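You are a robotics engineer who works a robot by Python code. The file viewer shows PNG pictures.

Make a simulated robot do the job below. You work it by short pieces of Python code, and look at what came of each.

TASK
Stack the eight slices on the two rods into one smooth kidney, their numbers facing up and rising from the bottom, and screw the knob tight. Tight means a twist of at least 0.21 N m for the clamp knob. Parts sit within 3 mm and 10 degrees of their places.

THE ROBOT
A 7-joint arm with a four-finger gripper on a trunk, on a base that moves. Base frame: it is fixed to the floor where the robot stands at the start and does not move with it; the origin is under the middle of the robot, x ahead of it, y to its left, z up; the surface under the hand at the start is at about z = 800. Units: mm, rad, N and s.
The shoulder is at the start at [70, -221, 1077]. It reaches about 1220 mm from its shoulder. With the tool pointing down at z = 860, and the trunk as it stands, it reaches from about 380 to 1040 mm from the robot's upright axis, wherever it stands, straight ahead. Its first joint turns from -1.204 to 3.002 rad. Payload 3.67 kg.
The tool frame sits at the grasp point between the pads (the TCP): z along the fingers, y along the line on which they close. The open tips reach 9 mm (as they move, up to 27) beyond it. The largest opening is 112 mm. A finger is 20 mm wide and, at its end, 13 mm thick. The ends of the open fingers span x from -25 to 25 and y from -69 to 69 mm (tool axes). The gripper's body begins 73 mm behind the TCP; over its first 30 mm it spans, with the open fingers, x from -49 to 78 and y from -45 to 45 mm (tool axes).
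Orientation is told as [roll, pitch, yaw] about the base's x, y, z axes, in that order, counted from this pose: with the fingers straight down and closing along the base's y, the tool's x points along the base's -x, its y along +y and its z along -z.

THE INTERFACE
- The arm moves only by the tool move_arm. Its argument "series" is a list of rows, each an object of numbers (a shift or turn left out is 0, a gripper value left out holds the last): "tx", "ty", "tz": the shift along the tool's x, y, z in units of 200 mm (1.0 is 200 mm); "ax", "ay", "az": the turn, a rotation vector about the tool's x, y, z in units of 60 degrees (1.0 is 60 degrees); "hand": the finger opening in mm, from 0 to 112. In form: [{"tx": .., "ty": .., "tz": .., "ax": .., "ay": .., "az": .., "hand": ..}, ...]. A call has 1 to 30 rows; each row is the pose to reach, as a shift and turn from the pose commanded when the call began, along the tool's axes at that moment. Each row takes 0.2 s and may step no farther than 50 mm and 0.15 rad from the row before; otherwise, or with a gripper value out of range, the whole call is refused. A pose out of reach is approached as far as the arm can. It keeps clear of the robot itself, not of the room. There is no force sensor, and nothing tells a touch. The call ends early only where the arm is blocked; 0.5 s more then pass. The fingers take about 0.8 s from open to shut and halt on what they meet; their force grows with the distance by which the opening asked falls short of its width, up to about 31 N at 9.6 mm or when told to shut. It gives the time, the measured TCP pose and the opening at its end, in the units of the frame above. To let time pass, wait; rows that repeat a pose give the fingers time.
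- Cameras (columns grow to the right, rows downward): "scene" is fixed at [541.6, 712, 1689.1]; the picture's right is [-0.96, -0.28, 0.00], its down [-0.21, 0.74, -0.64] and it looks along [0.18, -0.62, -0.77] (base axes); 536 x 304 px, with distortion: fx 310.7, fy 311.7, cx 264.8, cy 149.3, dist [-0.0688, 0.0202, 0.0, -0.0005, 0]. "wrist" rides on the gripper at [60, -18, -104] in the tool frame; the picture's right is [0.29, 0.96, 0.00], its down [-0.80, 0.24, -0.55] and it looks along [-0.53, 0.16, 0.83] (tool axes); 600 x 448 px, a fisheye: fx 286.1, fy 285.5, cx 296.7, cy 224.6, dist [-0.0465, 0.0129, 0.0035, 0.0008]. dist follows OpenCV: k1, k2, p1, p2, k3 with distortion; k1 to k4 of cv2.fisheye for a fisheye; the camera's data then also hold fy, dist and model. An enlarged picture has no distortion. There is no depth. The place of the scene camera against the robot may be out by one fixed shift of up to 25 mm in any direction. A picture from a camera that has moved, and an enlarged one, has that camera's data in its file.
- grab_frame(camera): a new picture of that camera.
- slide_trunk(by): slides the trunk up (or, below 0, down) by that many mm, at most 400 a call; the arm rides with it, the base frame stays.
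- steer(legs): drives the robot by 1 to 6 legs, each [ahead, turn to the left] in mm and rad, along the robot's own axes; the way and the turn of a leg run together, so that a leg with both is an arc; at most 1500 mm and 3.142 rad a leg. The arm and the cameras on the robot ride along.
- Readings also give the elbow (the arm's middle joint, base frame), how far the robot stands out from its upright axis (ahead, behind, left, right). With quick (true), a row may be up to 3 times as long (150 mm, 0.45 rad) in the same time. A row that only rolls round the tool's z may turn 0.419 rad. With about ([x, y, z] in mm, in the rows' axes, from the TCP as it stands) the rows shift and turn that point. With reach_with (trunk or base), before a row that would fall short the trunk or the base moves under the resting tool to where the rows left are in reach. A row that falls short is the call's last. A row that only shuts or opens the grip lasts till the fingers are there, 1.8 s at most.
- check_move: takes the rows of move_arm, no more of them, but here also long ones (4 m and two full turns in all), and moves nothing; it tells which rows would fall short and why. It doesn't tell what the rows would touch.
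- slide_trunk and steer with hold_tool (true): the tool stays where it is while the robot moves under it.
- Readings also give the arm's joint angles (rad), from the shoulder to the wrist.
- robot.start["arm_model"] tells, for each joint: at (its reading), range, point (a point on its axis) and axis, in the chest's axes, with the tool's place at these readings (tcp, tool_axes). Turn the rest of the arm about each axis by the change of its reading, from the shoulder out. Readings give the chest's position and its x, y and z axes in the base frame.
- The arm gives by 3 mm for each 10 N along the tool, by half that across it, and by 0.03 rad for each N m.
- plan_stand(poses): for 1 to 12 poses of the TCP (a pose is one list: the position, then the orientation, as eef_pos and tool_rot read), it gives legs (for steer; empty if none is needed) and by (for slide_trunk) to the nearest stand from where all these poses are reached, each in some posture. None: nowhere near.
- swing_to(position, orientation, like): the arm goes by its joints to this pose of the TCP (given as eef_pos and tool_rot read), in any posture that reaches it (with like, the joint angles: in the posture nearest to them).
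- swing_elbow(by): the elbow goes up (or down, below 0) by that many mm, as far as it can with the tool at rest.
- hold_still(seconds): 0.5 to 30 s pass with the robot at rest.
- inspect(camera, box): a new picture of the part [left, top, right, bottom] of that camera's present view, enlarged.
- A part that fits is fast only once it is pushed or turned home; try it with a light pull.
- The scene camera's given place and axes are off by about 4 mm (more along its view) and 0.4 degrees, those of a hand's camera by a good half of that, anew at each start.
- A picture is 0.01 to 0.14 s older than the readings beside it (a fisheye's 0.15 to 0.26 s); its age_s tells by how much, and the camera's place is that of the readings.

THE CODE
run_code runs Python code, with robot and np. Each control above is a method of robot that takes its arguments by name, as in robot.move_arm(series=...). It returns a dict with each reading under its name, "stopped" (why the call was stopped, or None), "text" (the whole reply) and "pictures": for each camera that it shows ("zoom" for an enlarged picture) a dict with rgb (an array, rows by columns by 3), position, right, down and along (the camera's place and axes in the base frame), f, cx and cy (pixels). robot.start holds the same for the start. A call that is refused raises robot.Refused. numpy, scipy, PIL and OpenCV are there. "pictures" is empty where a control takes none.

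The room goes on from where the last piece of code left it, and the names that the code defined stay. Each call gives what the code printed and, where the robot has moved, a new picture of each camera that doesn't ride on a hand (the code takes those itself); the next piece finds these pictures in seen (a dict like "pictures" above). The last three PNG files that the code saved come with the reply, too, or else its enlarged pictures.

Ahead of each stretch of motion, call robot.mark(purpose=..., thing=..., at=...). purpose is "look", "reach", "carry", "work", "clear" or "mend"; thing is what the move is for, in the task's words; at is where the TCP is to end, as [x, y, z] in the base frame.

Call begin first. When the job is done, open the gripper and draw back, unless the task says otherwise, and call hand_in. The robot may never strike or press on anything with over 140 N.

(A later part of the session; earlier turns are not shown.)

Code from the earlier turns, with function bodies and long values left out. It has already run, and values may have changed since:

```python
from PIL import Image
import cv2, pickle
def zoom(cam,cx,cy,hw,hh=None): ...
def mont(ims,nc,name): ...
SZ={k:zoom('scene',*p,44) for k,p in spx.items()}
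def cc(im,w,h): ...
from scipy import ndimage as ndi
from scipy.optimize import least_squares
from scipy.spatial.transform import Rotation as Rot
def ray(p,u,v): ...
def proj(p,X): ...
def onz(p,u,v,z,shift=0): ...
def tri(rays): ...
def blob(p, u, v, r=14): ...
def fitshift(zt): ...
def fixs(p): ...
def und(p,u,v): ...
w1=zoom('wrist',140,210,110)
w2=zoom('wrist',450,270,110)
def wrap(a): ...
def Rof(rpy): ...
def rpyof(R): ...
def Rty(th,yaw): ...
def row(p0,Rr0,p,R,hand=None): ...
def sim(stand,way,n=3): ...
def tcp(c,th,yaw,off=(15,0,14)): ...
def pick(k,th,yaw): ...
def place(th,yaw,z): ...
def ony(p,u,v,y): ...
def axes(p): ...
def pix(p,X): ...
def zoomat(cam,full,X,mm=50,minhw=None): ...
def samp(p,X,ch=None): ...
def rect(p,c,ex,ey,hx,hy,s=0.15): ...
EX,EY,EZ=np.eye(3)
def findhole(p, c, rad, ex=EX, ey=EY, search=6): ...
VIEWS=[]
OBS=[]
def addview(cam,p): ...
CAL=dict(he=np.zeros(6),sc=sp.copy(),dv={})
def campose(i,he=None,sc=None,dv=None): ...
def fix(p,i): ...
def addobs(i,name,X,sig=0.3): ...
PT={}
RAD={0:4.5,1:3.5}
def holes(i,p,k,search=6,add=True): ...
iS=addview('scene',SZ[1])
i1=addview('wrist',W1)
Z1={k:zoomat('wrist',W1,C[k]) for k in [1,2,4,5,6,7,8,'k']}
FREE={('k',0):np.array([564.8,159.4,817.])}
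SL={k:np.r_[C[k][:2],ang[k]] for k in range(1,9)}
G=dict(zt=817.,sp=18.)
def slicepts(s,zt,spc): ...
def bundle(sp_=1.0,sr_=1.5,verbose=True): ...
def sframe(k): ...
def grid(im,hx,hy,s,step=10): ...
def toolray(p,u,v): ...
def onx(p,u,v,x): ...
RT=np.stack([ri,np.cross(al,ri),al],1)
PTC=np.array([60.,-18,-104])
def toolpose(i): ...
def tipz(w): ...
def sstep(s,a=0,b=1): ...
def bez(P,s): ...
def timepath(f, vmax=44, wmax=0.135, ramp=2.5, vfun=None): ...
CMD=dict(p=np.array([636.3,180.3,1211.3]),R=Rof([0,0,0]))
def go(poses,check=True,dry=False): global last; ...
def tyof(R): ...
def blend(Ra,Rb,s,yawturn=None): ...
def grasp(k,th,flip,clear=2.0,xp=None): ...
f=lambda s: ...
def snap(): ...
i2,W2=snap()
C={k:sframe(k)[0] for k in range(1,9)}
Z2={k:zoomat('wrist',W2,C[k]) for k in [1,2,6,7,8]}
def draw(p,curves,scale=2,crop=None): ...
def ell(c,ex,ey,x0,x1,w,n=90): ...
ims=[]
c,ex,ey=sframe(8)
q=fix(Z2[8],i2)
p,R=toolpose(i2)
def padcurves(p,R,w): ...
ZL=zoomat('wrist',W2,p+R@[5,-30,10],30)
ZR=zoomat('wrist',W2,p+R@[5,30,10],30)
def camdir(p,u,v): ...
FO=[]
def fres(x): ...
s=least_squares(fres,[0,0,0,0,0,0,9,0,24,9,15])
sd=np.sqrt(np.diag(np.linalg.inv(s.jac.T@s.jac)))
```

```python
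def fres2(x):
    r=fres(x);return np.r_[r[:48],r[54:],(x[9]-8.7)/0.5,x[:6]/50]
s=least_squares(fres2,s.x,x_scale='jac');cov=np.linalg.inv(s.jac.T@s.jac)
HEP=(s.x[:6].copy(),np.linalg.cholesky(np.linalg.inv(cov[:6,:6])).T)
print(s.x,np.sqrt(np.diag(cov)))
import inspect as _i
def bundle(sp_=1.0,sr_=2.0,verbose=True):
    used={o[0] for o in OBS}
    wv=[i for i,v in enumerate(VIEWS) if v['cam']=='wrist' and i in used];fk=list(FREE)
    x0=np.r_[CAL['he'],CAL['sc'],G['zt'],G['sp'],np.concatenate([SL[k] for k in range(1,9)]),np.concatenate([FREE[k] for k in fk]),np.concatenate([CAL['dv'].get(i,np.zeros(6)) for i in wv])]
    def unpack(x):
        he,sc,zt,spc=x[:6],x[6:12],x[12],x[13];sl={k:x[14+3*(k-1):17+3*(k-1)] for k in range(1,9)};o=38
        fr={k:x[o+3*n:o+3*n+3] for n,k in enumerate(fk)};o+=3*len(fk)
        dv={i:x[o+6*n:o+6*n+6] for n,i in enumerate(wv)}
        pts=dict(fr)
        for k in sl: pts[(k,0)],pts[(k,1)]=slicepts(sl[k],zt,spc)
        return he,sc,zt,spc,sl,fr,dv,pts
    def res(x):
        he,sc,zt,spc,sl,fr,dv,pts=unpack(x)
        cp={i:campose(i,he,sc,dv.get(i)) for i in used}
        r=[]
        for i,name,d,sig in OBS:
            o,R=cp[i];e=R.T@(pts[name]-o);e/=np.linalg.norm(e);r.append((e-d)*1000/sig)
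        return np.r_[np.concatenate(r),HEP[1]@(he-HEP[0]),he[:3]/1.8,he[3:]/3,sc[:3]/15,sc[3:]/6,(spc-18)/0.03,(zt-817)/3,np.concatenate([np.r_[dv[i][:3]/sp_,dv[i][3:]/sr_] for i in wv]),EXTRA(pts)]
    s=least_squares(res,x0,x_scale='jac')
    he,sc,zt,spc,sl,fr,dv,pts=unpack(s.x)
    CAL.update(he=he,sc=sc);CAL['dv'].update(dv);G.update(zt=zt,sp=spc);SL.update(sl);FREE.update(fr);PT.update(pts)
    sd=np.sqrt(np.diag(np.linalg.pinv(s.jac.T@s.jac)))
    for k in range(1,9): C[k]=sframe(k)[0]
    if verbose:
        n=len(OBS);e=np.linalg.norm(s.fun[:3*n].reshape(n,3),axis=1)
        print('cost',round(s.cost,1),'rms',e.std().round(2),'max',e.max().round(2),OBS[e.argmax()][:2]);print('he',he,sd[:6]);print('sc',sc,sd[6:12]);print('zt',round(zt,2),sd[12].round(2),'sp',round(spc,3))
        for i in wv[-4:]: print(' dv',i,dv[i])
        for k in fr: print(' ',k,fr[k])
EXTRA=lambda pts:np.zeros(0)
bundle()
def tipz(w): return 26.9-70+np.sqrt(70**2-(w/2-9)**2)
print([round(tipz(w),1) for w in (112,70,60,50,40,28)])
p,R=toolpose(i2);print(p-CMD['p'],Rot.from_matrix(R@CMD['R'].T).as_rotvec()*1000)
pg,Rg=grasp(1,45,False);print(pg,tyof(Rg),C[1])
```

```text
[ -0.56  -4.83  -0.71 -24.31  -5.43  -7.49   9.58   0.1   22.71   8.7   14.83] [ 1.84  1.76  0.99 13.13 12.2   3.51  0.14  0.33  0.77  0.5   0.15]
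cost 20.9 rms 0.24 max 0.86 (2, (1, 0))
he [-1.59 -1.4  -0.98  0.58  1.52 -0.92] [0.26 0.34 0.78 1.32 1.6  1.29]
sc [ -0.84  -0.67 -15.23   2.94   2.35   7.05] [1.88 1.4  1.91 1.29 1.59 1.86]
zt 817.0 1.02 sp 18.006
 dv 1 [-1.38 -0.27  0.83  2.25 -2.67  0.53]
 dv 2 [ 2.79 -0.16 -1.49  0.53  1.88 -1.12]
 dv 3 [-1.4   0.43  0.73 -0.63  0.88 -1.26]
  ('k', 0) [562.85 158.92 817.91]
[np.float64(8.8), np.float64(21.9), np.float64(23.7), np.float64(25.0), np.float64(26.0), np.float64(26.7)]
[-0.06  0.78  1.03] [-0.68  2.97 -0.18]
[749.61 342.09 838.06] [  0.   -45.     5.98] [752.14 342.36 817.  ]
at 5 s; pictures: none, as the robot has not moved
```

```python
def line(p1,R1=None,h0=None,h1=None,**kw):
    p0,Ra=CMD['p'].copy(),CMD['R'].copy();R1=Ra if R1 is None else R1;p1=np.array(p1,float)
    return timepath(lambda s:(p0+(p1-p0)*s,blend(Ra,R1,s),None if h1 is None else h0+(h1-h0)*s),**kw)
tg=pg-np.array([0,0.5,0.4])
ps=line(tg,Rg,vmax=22,ramp=1.5)
go(ps+[(tg,Rg,None),(tg,Rg,32)])
i3,W3=snap()
Z3=zoomat('wrist',W3,C[1],50)
S3=robot.grab_frame(camera='scene')['pictures']['scene'];zs=zoomat('scene',S3,C[1]+[-30,0,30],120)
mont([W3['rgb'],Z3['rgb'],zs['rgb']],2,'a.png')
```

```text
6 rows t 6.9 stopped None pos [751.3, 341.8, 837.0] err [ 1.69  0.21 -0.66] rot err [-0.35  3.38 -3.32] w 41.5 q [2.054, -0.271, 1.047, 1.799, -2.018, -1.171, 2.162] trunk [-525.0, 315.0]
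at 7 s; pictures: scene, a.png
```

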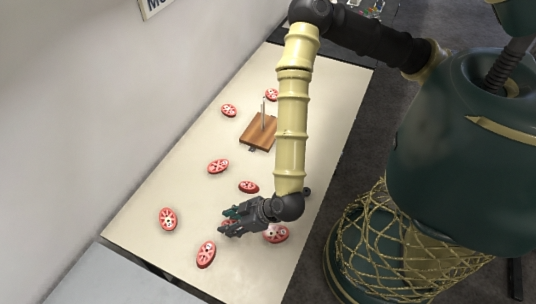

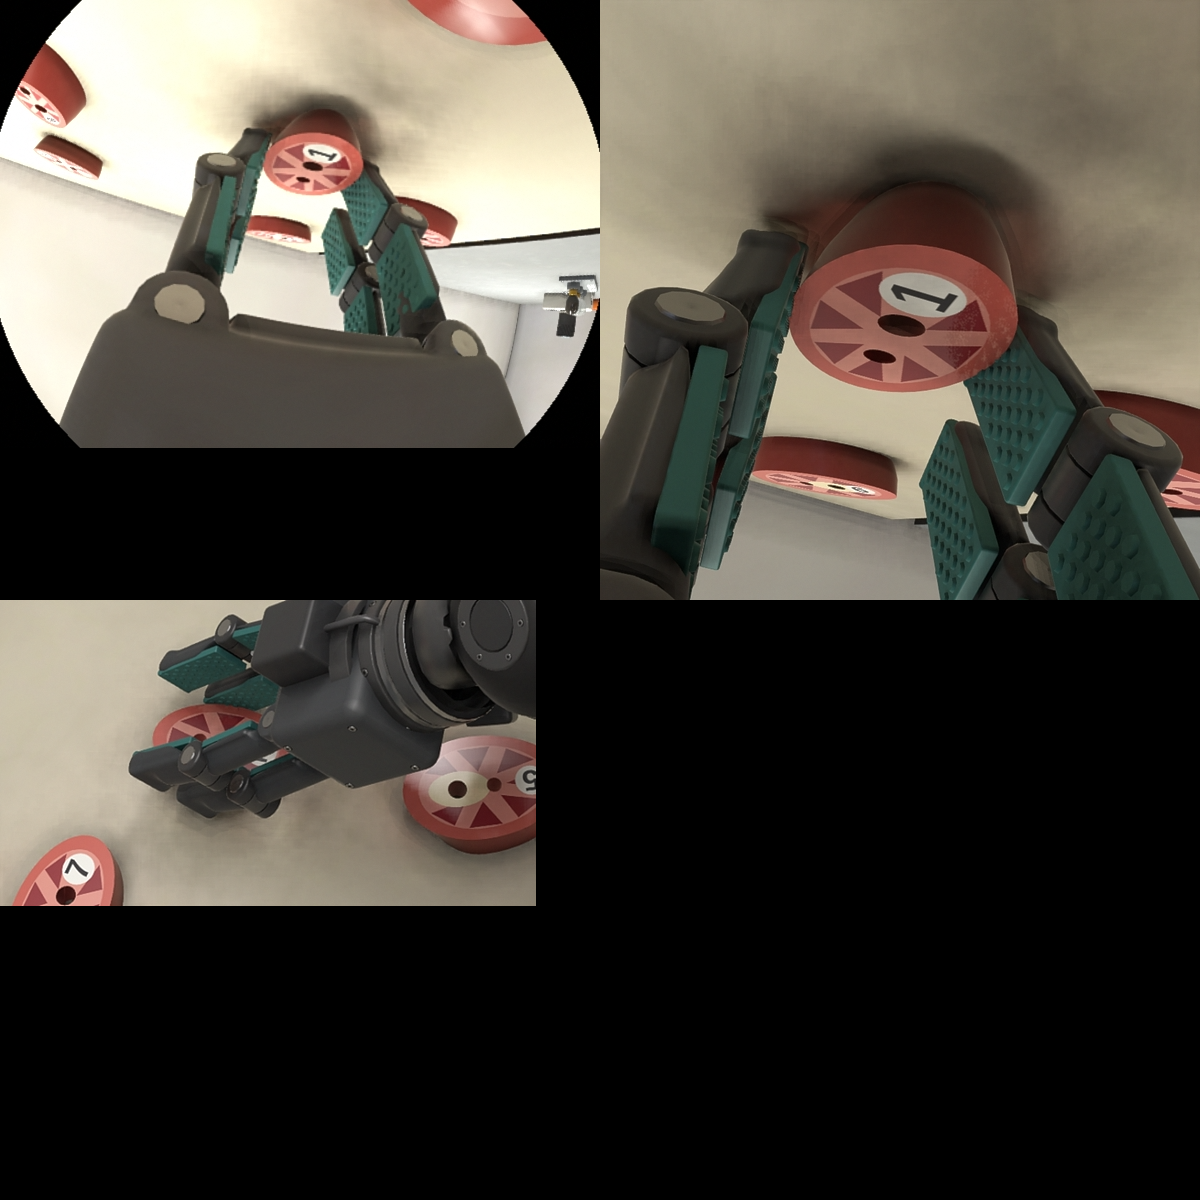

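```python
OUT={1:(-38,32.5,42.4),2:(-39.5,39.8,49.4),3:(-31.5,43.8,52.6),4:(-25,45,54),5:(-35.5,44,53),6:(-41,40.5,50),7:(-39,33.5,44),8:(-33,21,31.4)}
def edge_off(p,X,N,col,rng,step=0.05,sm=3):
    t=np.arange(-rng-0.6,rng+0.6+1e-6,step)
    V=samp(p,X[:,None,:]+t[None,:,None]*N[:,None,:])
    D=ndi.gaussian_filter1d(V,sm,axis=1,order=1)/step
    g=np.where(np.isnan(col[:,:1]),np.linalg.norm(D,axis=2),np.einsum('ijk,ik->ij',D,np.nan_to_num(col)))
    w=np.exp(-0.5*(t/rng)**2)*(abs(t)<=rng)
    j=(g*w).argmax(1);pk=g[np.arange(len(j)),j]
    m=np.clip(g-0.5*pk[:,None],0,None)*(abs(t[None]-t[j][:,None])<0.6)
    return (m*t).sum(1)/(m.sum(1)+1e-9),pk
TPL={}
def maketpl(k,q,c,ex,ey):
    s=0.1;a=np.arange(-50,50,s);b=np.arange(-32,32,s)
    I=samp(q,c+a[None,:,None]*ex+b[:,None,None]*ey)
    gx=ndi.gaussian_filter(I,(3,3,0),order=(0,1,0))/s;gy=ndi.gaussian_filter(I,(3,3,0),order=(1,0,0))/s
    # outline by rays
    red=ndi.gaussian_filter(I[...,0]-I[...,1],2)
    x0,x1,w=OUT[k];t=np.linspace(0,2*np.pi,160,endpoint=False)
    P=np.c_[(x0+x1)/2+(x1-x0)/2*np.cos(t),w/2*np.sin(t)]
    for it,rng in enumerate([4 if k in(3,4,5) else 1,1,0.6]):
        T=np.roll(P,-1,0)-np.roll(P,1,0);N=np.c_[T[:,1],-T[:,0]];N/=np.linalg.norm(N,axis=1)[:,None]
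        X=c+P[:,:1]*ex+P[:,1:]*ey;N3=N[:,:1]*ex+N[:,1:]*ey
        o,pk=edge_off(q,X,N3,np.full((len(P),3),np.nan),rng,sm=5)
        B=np.stack([np.cos(n*t) for n in range(9)],1)
        co=least_squares(lambda z:B@z-o,np.zeros(9),loss='soft_l1',f_scale=0.1).x
        P=P+N*(B@co)[:,None]
    T=np.roll(P,-1,0)-np.roll(P,1,0);N=np.c_[T[:,1],-T[:,0]];N/=np.linalg.norm(N,axis=1)[:,None]
    mask=np.zeros(I.shape[:2],np.uint8);cv2.fillPoly(mask,[np.int32(np.c_[(P[:,0]+50)/s,(P[:,1]+32)/s])],1);mask=ndi.distance_transform_edt(mask)*s>2
    Jxx=(gx**2).sum(2);Jyy=(gy**2).sum(2);Jxy=(gx*gy).sum(2);mag=np.sqrt(Jxx+Jyy)
    sxx,syy,sxy=[ndi.gaussian_filter(z,5) for z in(Jxx,Jyy,Jxy)]
    th=0.5*np.arctan2(2*sxy,sxx-syy);coh=np.hypot(sxx-syy,2*sxy)/(sxx+syy+1e-9)
    yy,xx=np.mgrid[:I.shape[0],:I.shape[1]]
    m1=ndi.map_coordinates(mag,[yy+np.sin(th),xx+np.cos(th)],order=1);m2=ndi.map_coordinates(mag,[yy-np.sin(th),xx-np.cos(th)],order=1)
    ok=mask&(mag>=m1)&(mag>m2)&(mag>35)&(coh>0.85)
    ys,xs=np.nonzero(ok);_,idx=np.unique((ys//8)*1000+xs//8,return_index=True);ys,xs=ys[idx],xs[idx]
    Pi=np.c_[a[xs],b[ys]];Ni=np.c_[np.cos(th[ys,xs]),np.sin(th[ys,xs])]
    col=gx[ys,xs]*Ni[:,:1]+gy[ys,xs]*Ni[:,1:];col/=np.linalg.norm(col,axis=1)[:,None]
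    o,pk=edge_off(q,c+Pi[:,:1]*ex+Pi[:,1:]*ey,Ni[:,:1]*ex+Ni[:,1:]*ey,col,0.4,sm=5);Pi=Pi+Ni*o[:,None]
    TPL[k]=dict(P=np.r_[P,Pi],N=np.r_[N,Ni],col=np.r_[np.full((len(P),3),np.nan),col],no=len(P))
    print('tpl',k,len(Pi),'x',P[:,0].min().round(2),P[:,0].max().round(2),'w',(2*P[:,1].max()).round(2),'at',P[P[:,1].argmax(),0].round(1))
def track(k,qs,c,R,rngs=(2,1.2,0.7,0.5,0.5),fixrot=False):
    # c: midpoint of the holes on the top face, R: slice axes
    if isinstance(qs,dict): qs=[qs]
    T=TPL[k];P=np.c_[T['P'],np.zeros(len(T['P']))];N=np.c_[T['N'],np.zeros(len(P))]
    for rng in rngs:
        data=[]
        for q in qs:
            X=c+P@R.T;N3=N@R.T;o,pk=edge_off(q,X,N3,T['col'],rng)
            u=proj(q,X+N3*o[:,None]);tt=proj(q,X+N3*o[:,None]+np.cross(R[:,2],N3)*0.1)-u;n=np.c_[tt[:,1],-tt[:,0]];n/=np.linalg.norm(n,axis=1)[:,None]
            H,W=q['rgb'].shape[:2];good=(pk>25)&(u[:,0]>2)&(u[:,1]>2)&(u[:,0]<W-3)&(u[:,1]<H-3)
            data.append((q,u[good],n[good],P[good]))
        def res(x):
            Rn=Rot.from_rotvec(x[3:]/100).as_matrix()@R
            return np.r_[np.concatenate([((proj(q,c+x[:3]+Pg@Rn.T)-u)*n).sum(1) for q,u,n,Pg in data]),x[3:5]*(100 if fixrot else 0)]
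        s=least_squares(res,np.zeros(6),loss='cauchy',f_scale=max(0.3,rng*0.8))
        c=c+s.x[:3];R=Rot.from_rotvec(s.x[3:]/100).as_matrix()@R
    print('track',k,'n',len(s.fun),'med px',np.median(abs(s.fun)).round(2),'c',c,'rpy',Rot.from_matrix(R).as_euler('xyz',degrees=True))
    return c,R
def tplcurve(k,c,R): return c+np.c_[TPL[k]['P'],np.zeros(len(TPL[k]['P']))]@R.T
def Rz(a): return Rot.from_euler('z',a).as_matrix()
for k in range(1,9):
    maketpl(k,fix(Z1[k],i1) if k not in(3,4) else fix(SZ[k],iS),*sframe(k))
print(C[1],np.degrees(SL[1][2]))
c,R=track(1,fix(Z2[1],i2),C[1],Rz(SL[1][2]))
maketpl(1,fix(Z2[1],i2),*sframe(1))
c,R=track(1,fix(Z1[1],i1),C[1],Rz(SL[1][2]))
Z3b={k:zoomat('wrist',W3,C[k]) for k in [2,6,8]}
for k in [6,8]: holes(i3,Z3b[k],k,search=10,add=False)
q=fix(Z3,i3);a=holes(i3,Z3,1,search=8,add=False)
c,R=track(1,q,(a[0]+a[1])/2,Rz(SL[1][2]))
Image.fromarray(draw(q,[(tplcurve(1,c,R),(0,255,0))],2.5)).save('a.png')
```

```text
tpl 1 702 x -38.39 32.35 w 42.44 at -2.7
tpl 2 786 x -39.74 39.79 w 49.35 at 0.1
tpl 3 807 x -31.31 43.65 w 52.71 at 1.7
tpl 4 762 x -23.13 44.82 w 54.16 at 1.7
tpl 5 898 x -35.59 43.95 w 53.08 at 1.1
tpl 6 891 x -41.11 40.4 w 50.12 at -0.2
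tpl 7 743 x -39.4 33.49 w 43.92 at -2.8
tpl 8 481 x -33.51 20.89 w 31.34 at -7.1
[752.14 342.36 817.  ] 5.977291815046509
track 1 n 864 med px 0.1 c [752.35 342.46 816.89] rpy [-0.1   0.02  5.92]
tpl 1 703 x -38.23 32.36 w 42.33 at -2.8
track 1 n 864 med px 0.06 c [751.91 342.09 817.49] rpy [ 0.14 -0.07  6.  ]
view 4 6 0 [-5.15 -2.73  0.  ] 4.39 0.12
view 4 6 1 [-5.33 -2.49  0.  ] 3.42 0.11
view 4 8 0 [-0.69  0.26  0.  ] 4.45 0.08
view 4 8 1 [-0.41  0.25  0.  ] 3.52 0.06
view 4 1 0 [-0.47 -2.18  0.  ] 4.52 0.03
view 4 1 1 [-0.82 -2.34  0.  ] 3.52 0.04
track 1 n 864 med px 0.07 c [753.26 340.6  816.22] rpy [-0.19  0.08  5.69]
at 7 s; pictures: a.png
```

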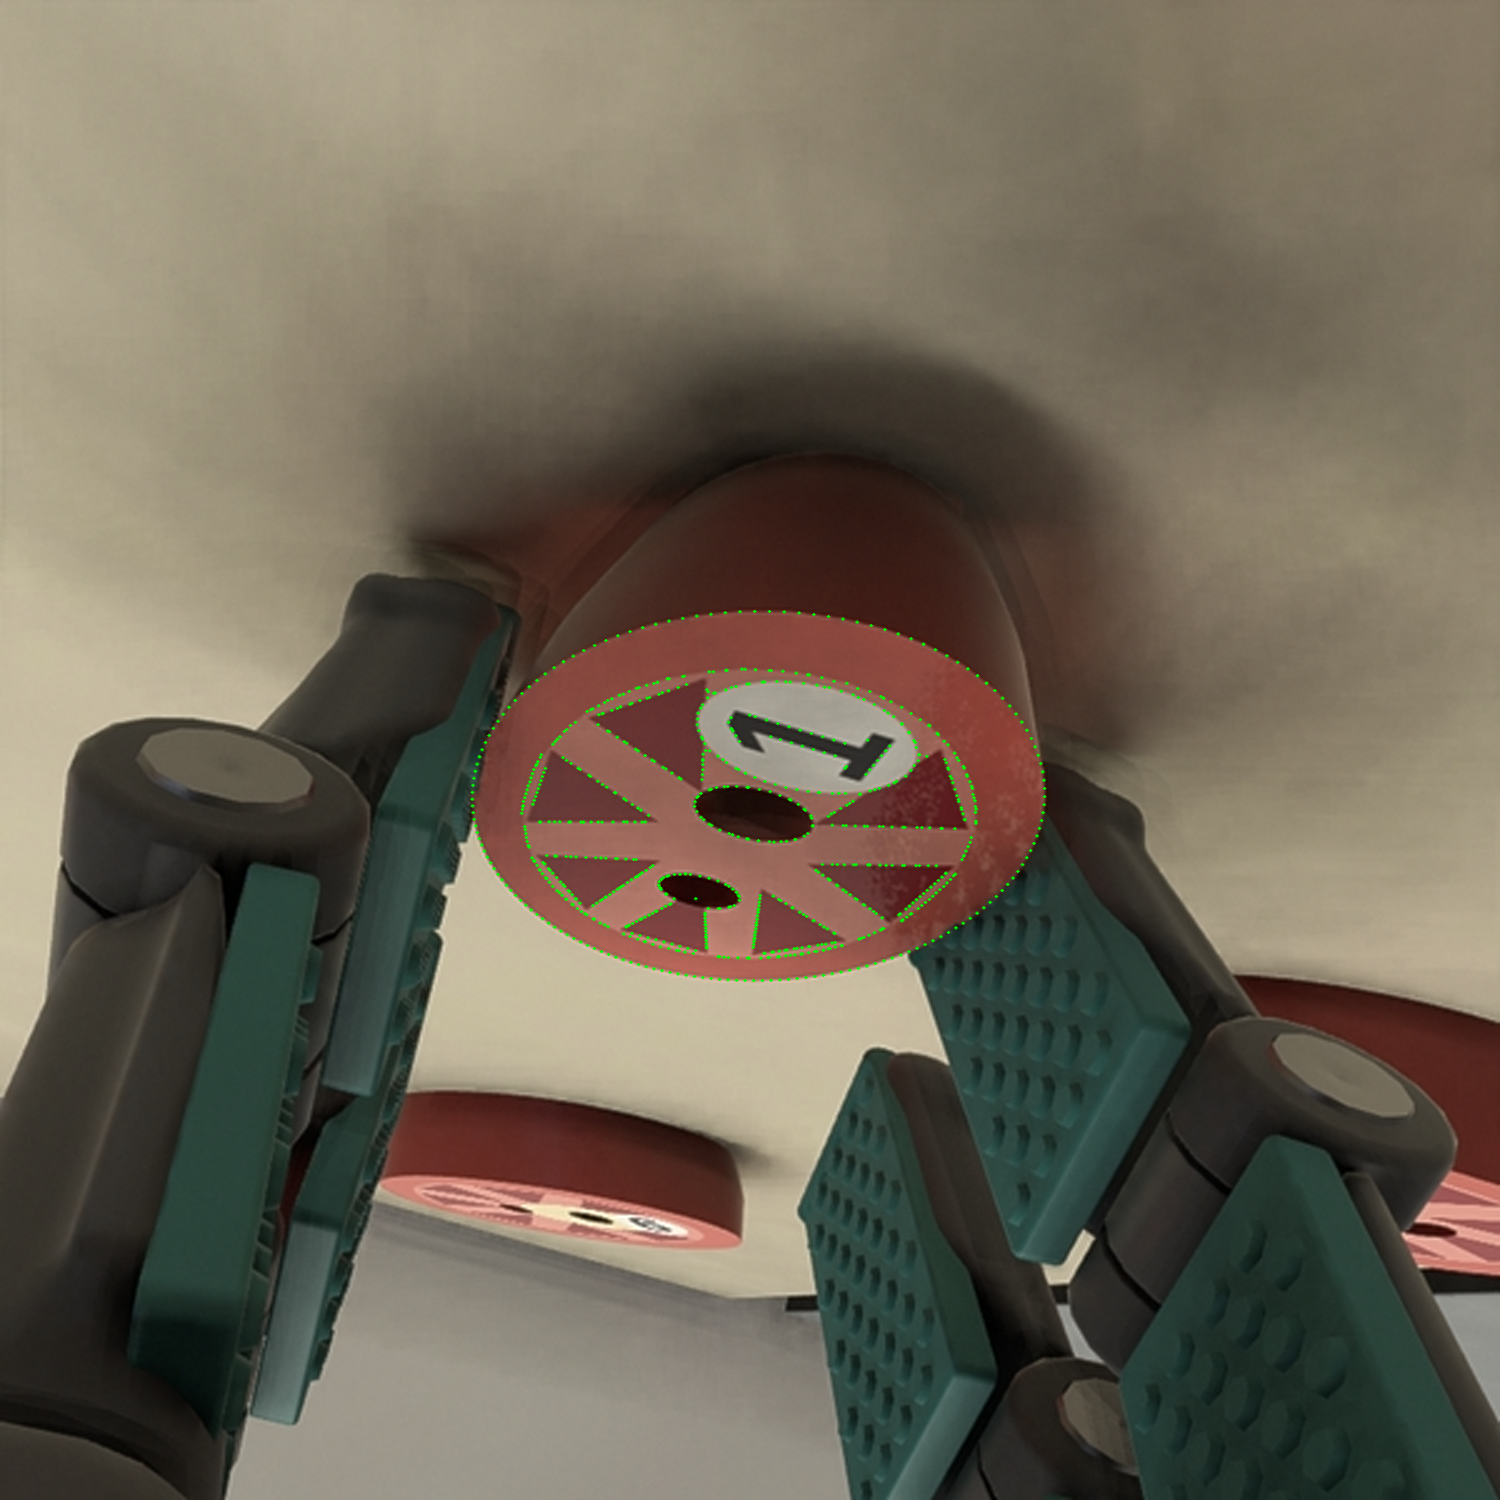

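```python
def inhand(i,c,R):
    p,Rt=toolpose(i);return Rt.T@(c-p),Rt.T@R
HELD=inhand(i3,c,R);print(HELD[0],Rot.from_matrix(HELD[1]).as_euler('xyz',degrees=True))
q=fix(SZ['rod'],iS)
for nm,foot,top in [('big',(546/2,497/2),(546/2,124/2)),('small',(523/2,533/2),(519.5/2,208/2))]:
    F=onz(q,*foot,820);X,e=tri([(F,EZ),(q['position'],ray(q,*top))]);print(nm,F,X)
q=fix(SZ['base'],iS);BC=np.array([onz(q,u/2,(v-612)/2,820) for u,v in [(487,674),(821,783),(616,1125),(259,997)]]);print(BC,BC.mean(0),np.degrees(np.arctan2(*(BC[2]+BC[3]-BC[0]-BC[1])[1::-1])))
ROD=dict(c=np.array([774.5,-58.,820.]),a=np.radians(81.2),h=[150.,134.])
def boxpts(x0,x1,y0,y1,z0,z1,s=5):
    g=np.stack(np.meshgrid(*[np.linspace(a,b,max(2,int((b-a)/s)+1)) for a,b in((x0,x1),(y0,y1),(z0,z1))],indexing='ij'),-1)
    m=np.ones(g.shape[:3],bool);m[1:-1,1:-1,1:-1]=False;return g[m]
BODY=np.r_[boxpts(-28,28,-45,45,-140,-73,3),boxpts(-49,-28,-22,22,-135,-78,3),boxpts(40,80,-40,5,-130,-85),boxpts(-48,48,-48,48,-270,-135,8)]
def fingers(w):
    return np.concatenate([boxpts(xa,xb,*sorted([sy*w/2,sy*(w/2+d)]),z0,z1) for sy in(-1,1) for xa,xb in((5,25),(-25,-5)) for d,z0,z1 in((13,-20,tipz(w)),(22,-70,-20))])
def rodxy(j): return ROD['c'][:2]+(j*2-1)*9*np.array([np.cos(ROD['a']),np.sin(ROD['a'])])
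def clearance(poses,w,held=None):
    out=[]
    for p,R,h in poses:
        if h is not None: w=h
        res=[]
        for Pn in (BODY,fingers(w))+((np.r_[tplcurve(held,HELD[0],HELD[1])[:160],tplcurve(held,HELD[0]-17*HELD[1][:,2],HELD[1])[:160]],) if held else ()):
            X=p+Pn@R.T
            dr=min(np.hypot(np.clip(np.linalg.norm(X[:,:2]-rodxy(j),axis=1)-4+j,0,None),np.clip(X[:,2]-820-ROD['h'][j],0,None)).min() for j in(0,1))
            res+=[dr,X[:,2].min()-800]
        out.append(res)
    return np.array(out)
def toolfor(c,a,held=None):
    hc,hR=HELD if held is None else held
    Rt=Rz(a)@hR.T;return np.array(c,float)-Rt@hc,Rt
ph,Rh=toolfor(ROD['c']+[0,0,150+35+17],ROD['a']);print(ph,tyof(Rh))
p0,Ra=CMD['p'].copy(),CMD['R'].copy()
f=lambda s:(bez([p0,p0+[0,0,170],np.r_[p0[:2]*0.8+ph[:2]*0.2,ph[2]+40],ph+[0,100,15],ph],s),blend(Ra,Rh,sstep(s,0.08,0.95)),None)
ps=timepath(f);print(clearance(ps,42,1).min(0),clearance(ps,42,1)[:,::2].T)
go(ps,dry=True)
```

```text
[12.7  -0.01 17.09] [ 179.62  -44.93 -179.72]
big [772.99 -67.68 820.  ] [772.92 -67.7  971.69]
small [775.44 -50.95 820.  ] [775.56 -50.91 954.07]
[[ 819.93 -143.95  820.  ]
 [ 703.4  -126.42  820.  ]
 [ 726.96   27.8   820.  ]
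 [ 844.28   10.12  820.  ]] [773.64 -58.12 820.  ] 81.16613806214248
[ 774.1   -61.06 1043.07] [  0.26 -44.93  81.22]
[88.31 49.5  41.16 10.   38.53  7.82] [[343.66 342.45 337.45 324.52 300.48 270.23 237.59 205.8  175.27 147.01 118.79  96.19  88.31  92.99 110.14 118.84 121.64]
 [345.23 344.02 338.15 323.67 300.07 276.13 252.67 229.35 206.26 183.49 160.73 136.94 111.76  83.45  56.23  43.4   41.16]
 [367.28 366.06 360.29 347.22 325.21 300.46 275.36 249.15 221.42 191.81 159.89 125.04  90.45  59.01  39.55  38.53  38.77]]
17 every row is in reach
at 7 s; pictures: scene
```

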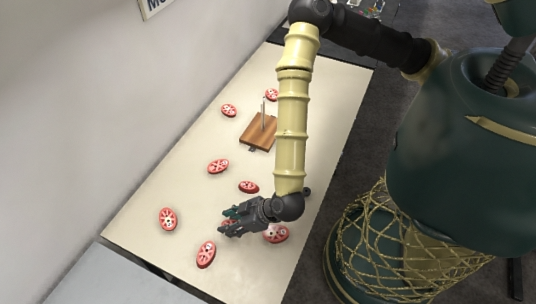

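```python
robot.mark(purpose='carry',thing='slice 1',at=[float(x) for x in toolfor(ROD['c']+[0,0,17],ROD['a'])[0]])
go(ps)
i4,W4=snap();p,Rt=toolpose(i4)
cpred=p+Rt@HELD[0]
Z4=zoomat('wrist',W4,cpred,45)
c4,R4=track(1,fix(Z4,i4),cpred,Rt@HELD[1]);H2=inhand(i4,c4,R4);print(H2[0]-HELD[0],Rot.from_matrix(H2[1]@HELD[1].T).as_rotvec(degrees=True))
Z4t=zoomat('wrist',W4,ROD['c']+[0,0,140],30);Z4f=zoomat('wrist',W4,ROD['c']+[0,0,10],40);Z4b=zoomat('wrist',W4,ROD['c']+[0,0,10],120)
S4=robot.grab_frame(camera='scene')['pictures']['scene'];zs4=zoomat('scene',S4,ROD['c']+[0,0,165],50)
mont([W4['rgb'],Z4['rgb'],Z4t['rgb'],Z4f['rgb'],Z4b['rgb'],zs4['rgb']],3,'a.png')
```

```text
17 rows t 10.8 stopped None pos [775.1, -60.6, 1044.6] err [1.   0.46 1.53] rot err [ 4.14  1.85 -4.04] w 41.5 q [2.002, 0.96, 1.316, 2.094, -0.993, -0.805, -0.447] trunk [-525.0, 315.0]
track 1 n 864 med px 0.06 c [ 775.62  -57.44 1022.07] rpy [ 0.12 -0.03 80.97]
[ 0.18  0.01 -0.01] [0.03 0.08 0.01]
at 11 s; pictures: scene, a.png
```

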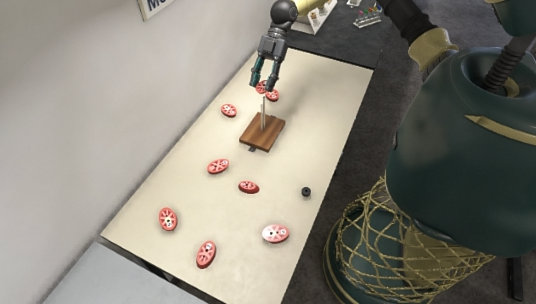

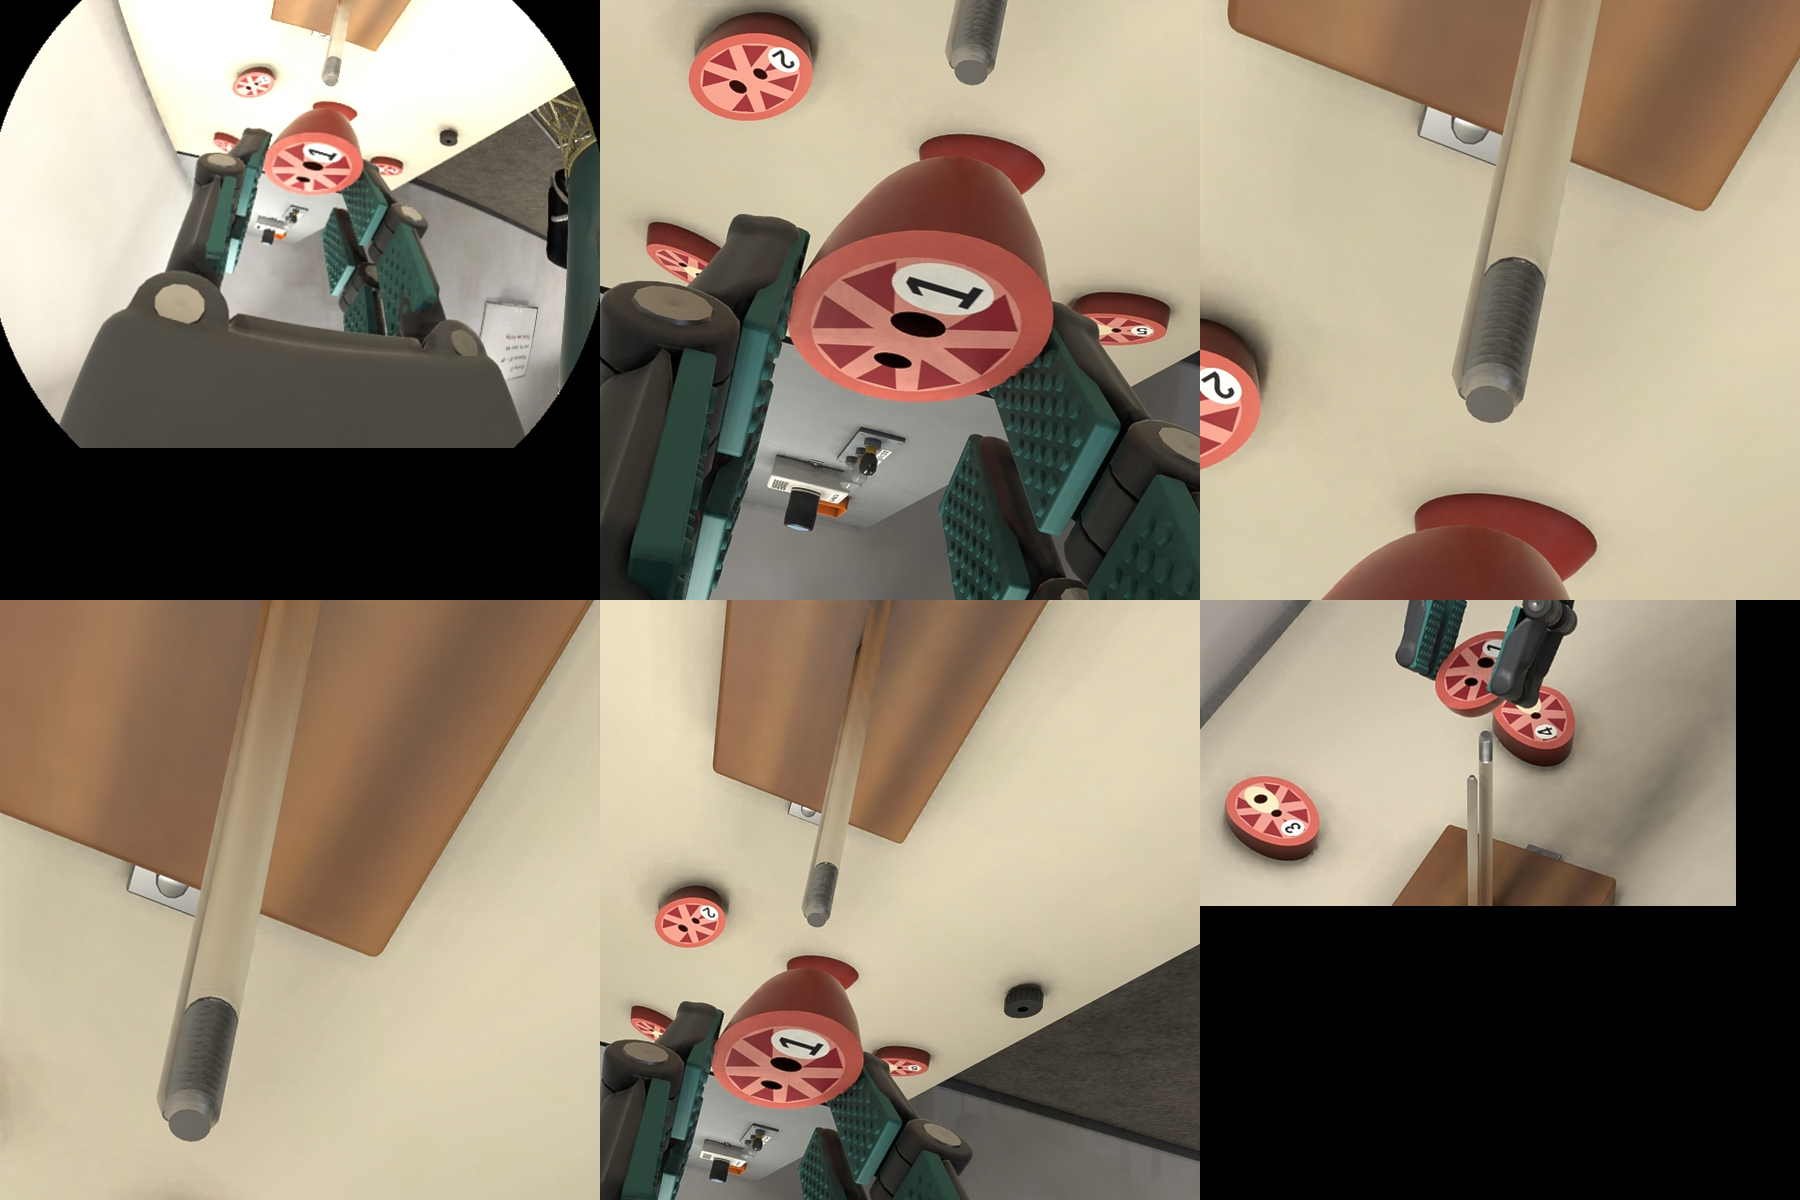

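```python
def circfit(q,c,rad,rng=(1.5,0.8,0.5),arc=None,R=np.eye(3),fixr=False):
    ph=np.linspace(0,2*np.pi,60,endpoint=False) if arc is None else np.linspace(*arc,40)
    D=np.c_[np.cos(ph),np.sin(ph),0*ph]@R.T
    for g_ in rng:
        o,pk=edge_off(q,c+D*rad,D,np.full((len(ph),3),np.nan),g_,sm=2)
        f=least_squares(lambda x:np.r_[x[0]*np.cos(ph)+x[1]*np.sin(ph)+x[2]-o,x[2]*(100 if fixr else 0)],[0,0,0],loss='cauchy',f_scale=0.1)
        c=c+R@np.r_[f.x[:2],0];rad+=f.x[2]
    return c,rad,np.median(abs(f.fun))
def circ(c,r,n=40,R=np.eye(3)):
    t=np.linspace(0,2*np.pi,n,endpoint=False);return c+r*np.c_[np.cos(t),np.sin(t),0*t]@R.T
q=fix(Z4t,i4);tb,rt_,e=circfit(q,onz(q,289,402,971.5),2.7,rng=(0.8,0.5,0.4));print(tb,rt_,e)
def crop(p,X,hw,hh=None):
    hh=hh or hw;u,v=np.round(proj(p,X)).astype(int);q=dict(p);u0=max(0,u-hw);v0=max(0,v-hh);q['rgb']=p['rgb'][v0:v+hh,u0:u+hw];q['cx']=p['cx']-u0;q['cy']=p['cy']-v0;return q
qs=fix(zs4,iS)
A=crop(qs,np.array([773,-66,965.]),35,50);B=crop(fix(SZ['rod'],iS),np.array([773,-66,965.]),35,50);D=crop(q,tb+[0,0,-8],70,100)
mont([draw(A,[],9),draw(B,[],9),draw(D,[(circ(tb,rt_),(0,255,0))],4.5)],3,'a.png')
```

```text
[773.86 -65.11 971.5 ] 2.994861690005447 0.018670071356296187
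at 11 s; pictures: a.png
```

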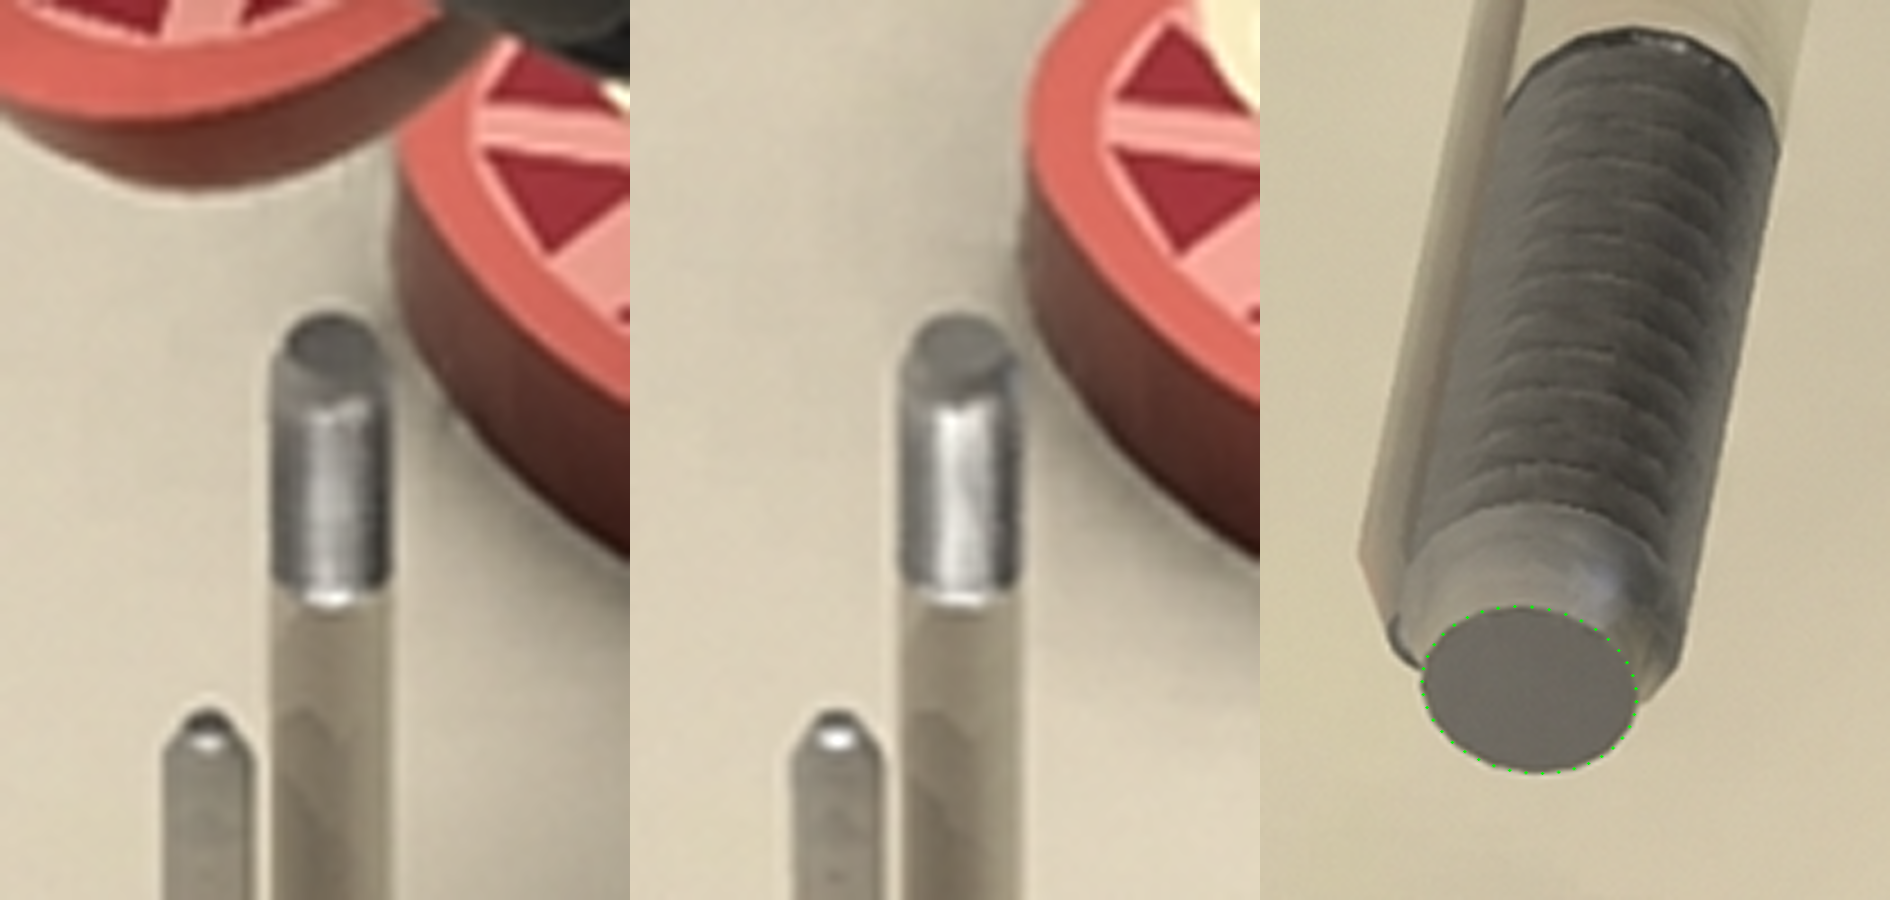

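```python
def addpx(i,name,p,u,v,sig): OBS.append((i,name,camdir(p,u,v),sig))
FREE['tb']=tb.copy();addobs(i4,'tb',tb,0.3)
addpx(iS,'tb',A,(332+.5)/9-.5,(347+.5)/9-.5,0.25)
# held slice's holes seen by both cameras
for j in (0,1):
    X=c4+R4[:,0]*(j*2-1)*9;FREE[('h4',j)]=X.copy();addobs(i4,('h4',j),X,0.25)
    cs,rd,e=findhole(qs,X,RAD[j],search=4);print(cs-X,rd,e);addobs(iS,('h4',j),cs,0.25)
d4=np.linalg.norm(c4-campose(i4)[0])
Z4o={k:zoomat('wrist',W4,C[k],45) for k in [2,5,'k']}
for k in Z4o: holes(i4,Z4o[k],k,search=8)
for k in [6,8]: holes(i3,Z3b[k],k,search=10,add=False)
def EXTRA(pts): return np.zeros(0)
bundle(1.0,2.0)
print('depth by size',d4,'by triangulation',np.linalg.norm((FREE[('h4',0)]+FREE[('h4',1)])/2-campose(i4)[0]))
c4,R4=track(1,fix(Z4,i4),c4,R4)
cS,RS_=track(1,fix(zs4,iS),c4,R4,rngs=(1,0.7,0.5))
q=fix(Z4t,i4);print('tip radius',circfit(q,FREE['tb'],3,rng=(0.5,0.4)))
q=fix(SZ['base'],iS);BC=np.array([onz(q,u/2,(v-612)/2,820) for u,v in [(487,674),(821,783),(616,1125),(259,997)]]);print(BC,BC.mean(0))
```

```text
[-1.09 -2.59  0.  ] 4.459985910163247 0.06286407456935268
[-1.09 -2.62  0.  ] 3.4890463255936157 0.050676915995844854
Traceback (most recent call last):
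  File "code24", line 9, in <module>
    Z4o={k:zoomat('wrist',W4,C[k],45) for k in [2,5,'k']}
                             ~^^^
KeyError: 'k'
at 11 s; pictures: 137_zoom.png, 138_zoom.png
```

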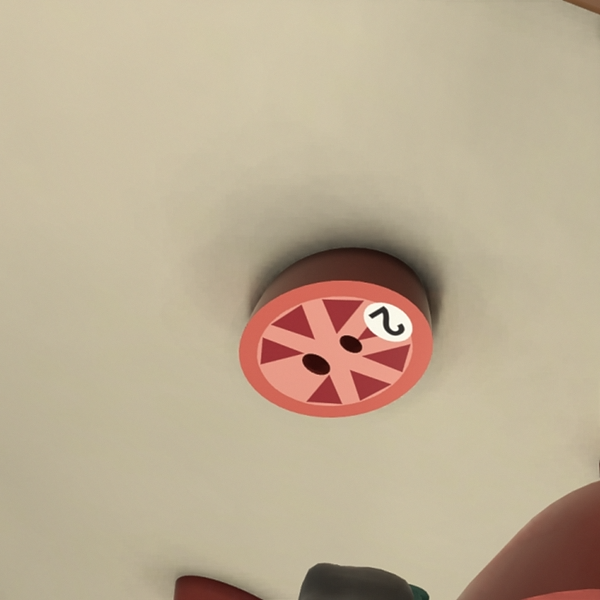

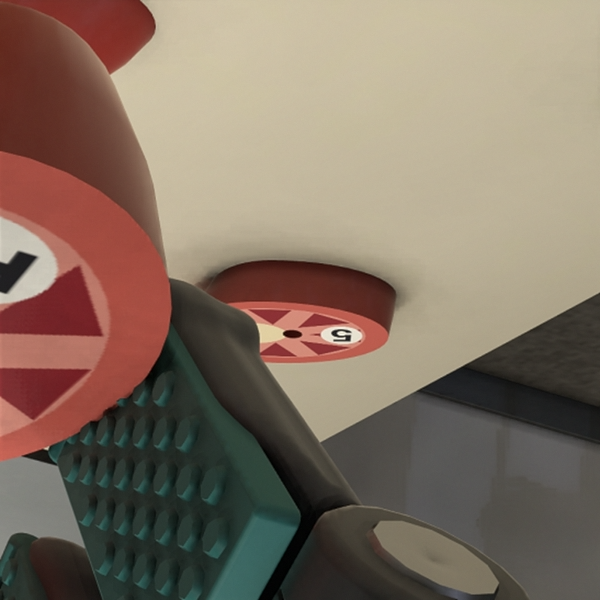

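```python
Z4o={2:zoomat('wrist',W4,C[2],45),5:zoomat('wrist',W4,C[5],45),'k':zoomat('wrist',W4,FREE[('k',0)],45)}
for k in [2,'k']: holes(i4,Z4o[k],k,search=8)
cs,rd,e=findhole(fix(Z4o[5],i4),PT[(5,1)],3.5,search=7);print(cs-PT[(5,1)],rd,e);addobs(i4,(5,1),cs,0.3)
def EXTRA(pts): return np.zeros(0)
bundle(1.0,2.0)
print('depth by size',d4,'by triangulation',np.linalg.norm((FREE[('h4',0)]+FREE[('h4',1)])/2-campose(i4)[0]))
c4,R4=track(1,fix(Z4,i4),c4,R4)
cS,RS_=track(1,fix(zs4,iS),c4,R4,rngs=(1,0.7,0.5))
q=fix(Z4t,i4);print('tip radius',circfit(q,FREE['tb'],3,rng=(0.5,0.4)))
q=fix(SZ['base'],iS);BC=np.array([onz(q,u/2,(v-612)/2,820) for u,v in [(487,674),(821,783),(616,1125),(259,997)]]);print(BC,BC.mean(0))
Image.fromarray(Z4o['k']['rgb']).save('a.png')
```

```text
view 5 2 0 [ 0.87 -1.1   0.  ] 4.55 0.03
view 5 2 1 [ 0.91 -1.    0.  ] 3.56 0.03
view 5 k 0 [ 2.46 -0.92  0.  ] 4.26 0.04
[ 2.81 -3.12  0.  ] 3.492456782172963 0.047209526701064104
cost 22.9 rms 0.25 max 0.9 (0, (1, 1))
he [-1.66 -1.45 -0.9  -0.16  2.07 -1.08] [0.25 0.33 0.72 1.18 1.49 1.12]
sc [  0.    -0.71 -14.74   3.45   3.38   7.77] [1.74 1.35 1.76 1.24 1.39 1.62]
zt 816.93 0.83 sp 18.005
 dv 1 [-1.08 -0.18  0.52  2.15 -2.38  0.95]
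 dv 2 [ 2.96  0.08 -1.73  0.39  2.06 -0.79]
 dv 3 [-1.24  0.82  0.7  -0.57  1.47 -1.03]
 dv 5 [-0.64 -0.72  0.58  1.68  0.48  0.49]
  ('k', 0) [563.22 159.29 818.09]
  tb [773.13 -66.32 973.01]
  ('h4', 0) [ 773.49  -67.17 1023.01]
  ('h4', 1) [ 776.28  -49.42 1023.05]
depth by size 131.91958365693725 by triangulation 131.56246207869268
track 1 n 864 med px 0.06 c [ 774.88  -57.97 1022.89] rpy [ 0.16 -0.15 81.04]
track 1 n 655 med px 0.11 c [ 774.01  -55.63 1025.24] rpy [ 0.16 -0.45 81.12]
tip radius (array([773.13, -66.32, 973.01]), np.float64(2.978202527078394), np.float64(0.01780842125423079))
[[ 820.43 -143.13  820.  ]
 [ 703.94 -125.81  820.  ]
 [ 727.41   28.36  820.  ]
 [ 844.68   10.87  820.  ]] [774.11 -57.43 820.  ]
at 11 s; pictures: a.png
```

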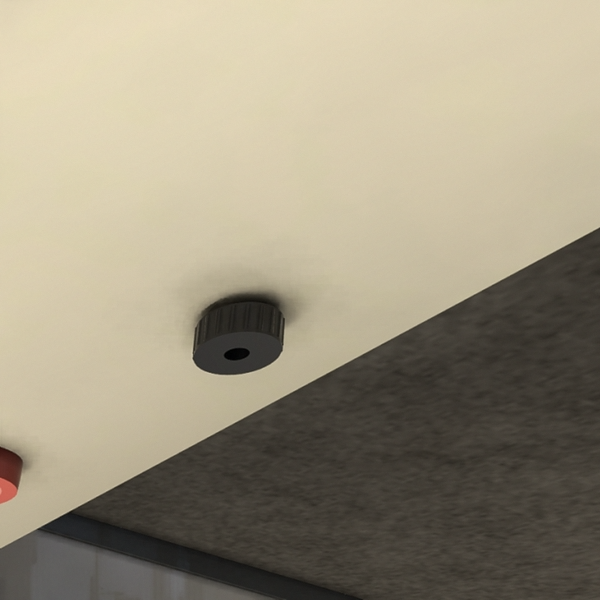

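```python
TB=FREE['tb'].copy()
ROD['a']=np.radians(81.17);er=np.array([np.cos(ROD['a']),np.sin(ROD['a']),0])
qA=fix(A,iS);X,e=tri([(TB+18*er,EZ),(qA['position'],ray(qA,(207+.5)/9-.5,(720+.5)/9-.5))]);print('small tip',X,e,TB+18*er)
ROD['c']=np.r_[(TB+9*er)[:2],820];ROD['h']=[TB[2]-820,X[2]-820]
def corrected(c,R,ct,Rt_):
    # commanded tool pose that moves the held part from (c,R) to (ct,Rt_)
    dR=Rt_@R.T;p,_=toolpose(len(VIEWS)-1)
    return CMD['p']+(ct+dR@(p-c))-p,dR@CMD['R']
pt,Rt=corrected(c4,R4,np.r_[ROD['c'][:2],TB[2]+17+2.5],Rz(ROD['a']));print(pt-CMD['p'])
go(line(pt,Rt,vmax=16,ramp=1.5))
i5,W5=snap();p,Rt=toolpose(i5);cpred=p+Rt@H2[0]
Z5=zoomat('wrist',W5,cpred,45);Z5t=zoomat('wrist',W5,TB+[0,0,-35],30);Z5o={2:zoomat('wrist',W5,C[2],45),'k':zoomat('wrist',W5,FREE[('k',0)],45)}
S5=robot.grab_frame(camera='scene')['pictures']['scene'];zs5=zoomat('scene',S5,TB,50)
c5,R5=track(1,fix(Z5,i5),cpred,Rt@H2[1])
qs=fix(zs5,iS)
for j in (0,1):
    X=np.r_[rodxy(j),TB[2]+19.5];cs,rd,e=findhole(qs,X,RAD[j],search=4);print('scene hole',cs-X,rd,e)
mont([W5['rgb'],Z5['rgb'],Z5t['rgb'],draw(crop(qs,TB,100),[],3)],2,'a.png')
```

```text
small tip [775.91 -48.53 956.7 ] [np.float64(0.013859654389202537), np.float64(0.013859654389068632)] [775.9  -48.54 973.01]
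[ -0.41   0.61 -30.38]
4 rows t 11.9 stopped None pos [773.2, -60.0, 1013.2] err [-0.49  0.45  0.51] rot err [-1.22  1.98  1.17] w 41.5 q [1.977, 0.958, 1.283, 2.107, -1.025, -0.77, -0.464] trunk [-525.0, 315.0]
track 1 n 864 med px 0.06 c [775.62 -57.7  991.24] rpy [ 0.01  0.2  81.37]
scene hole [0.42 0.18 0.  ] 4.465343505105313 0.06081823947253031
scene hole [0.31 0.25 0.  ] 3.481093932248406 0.052136487557362624
at 12 s; pictures: scene, a.png
```

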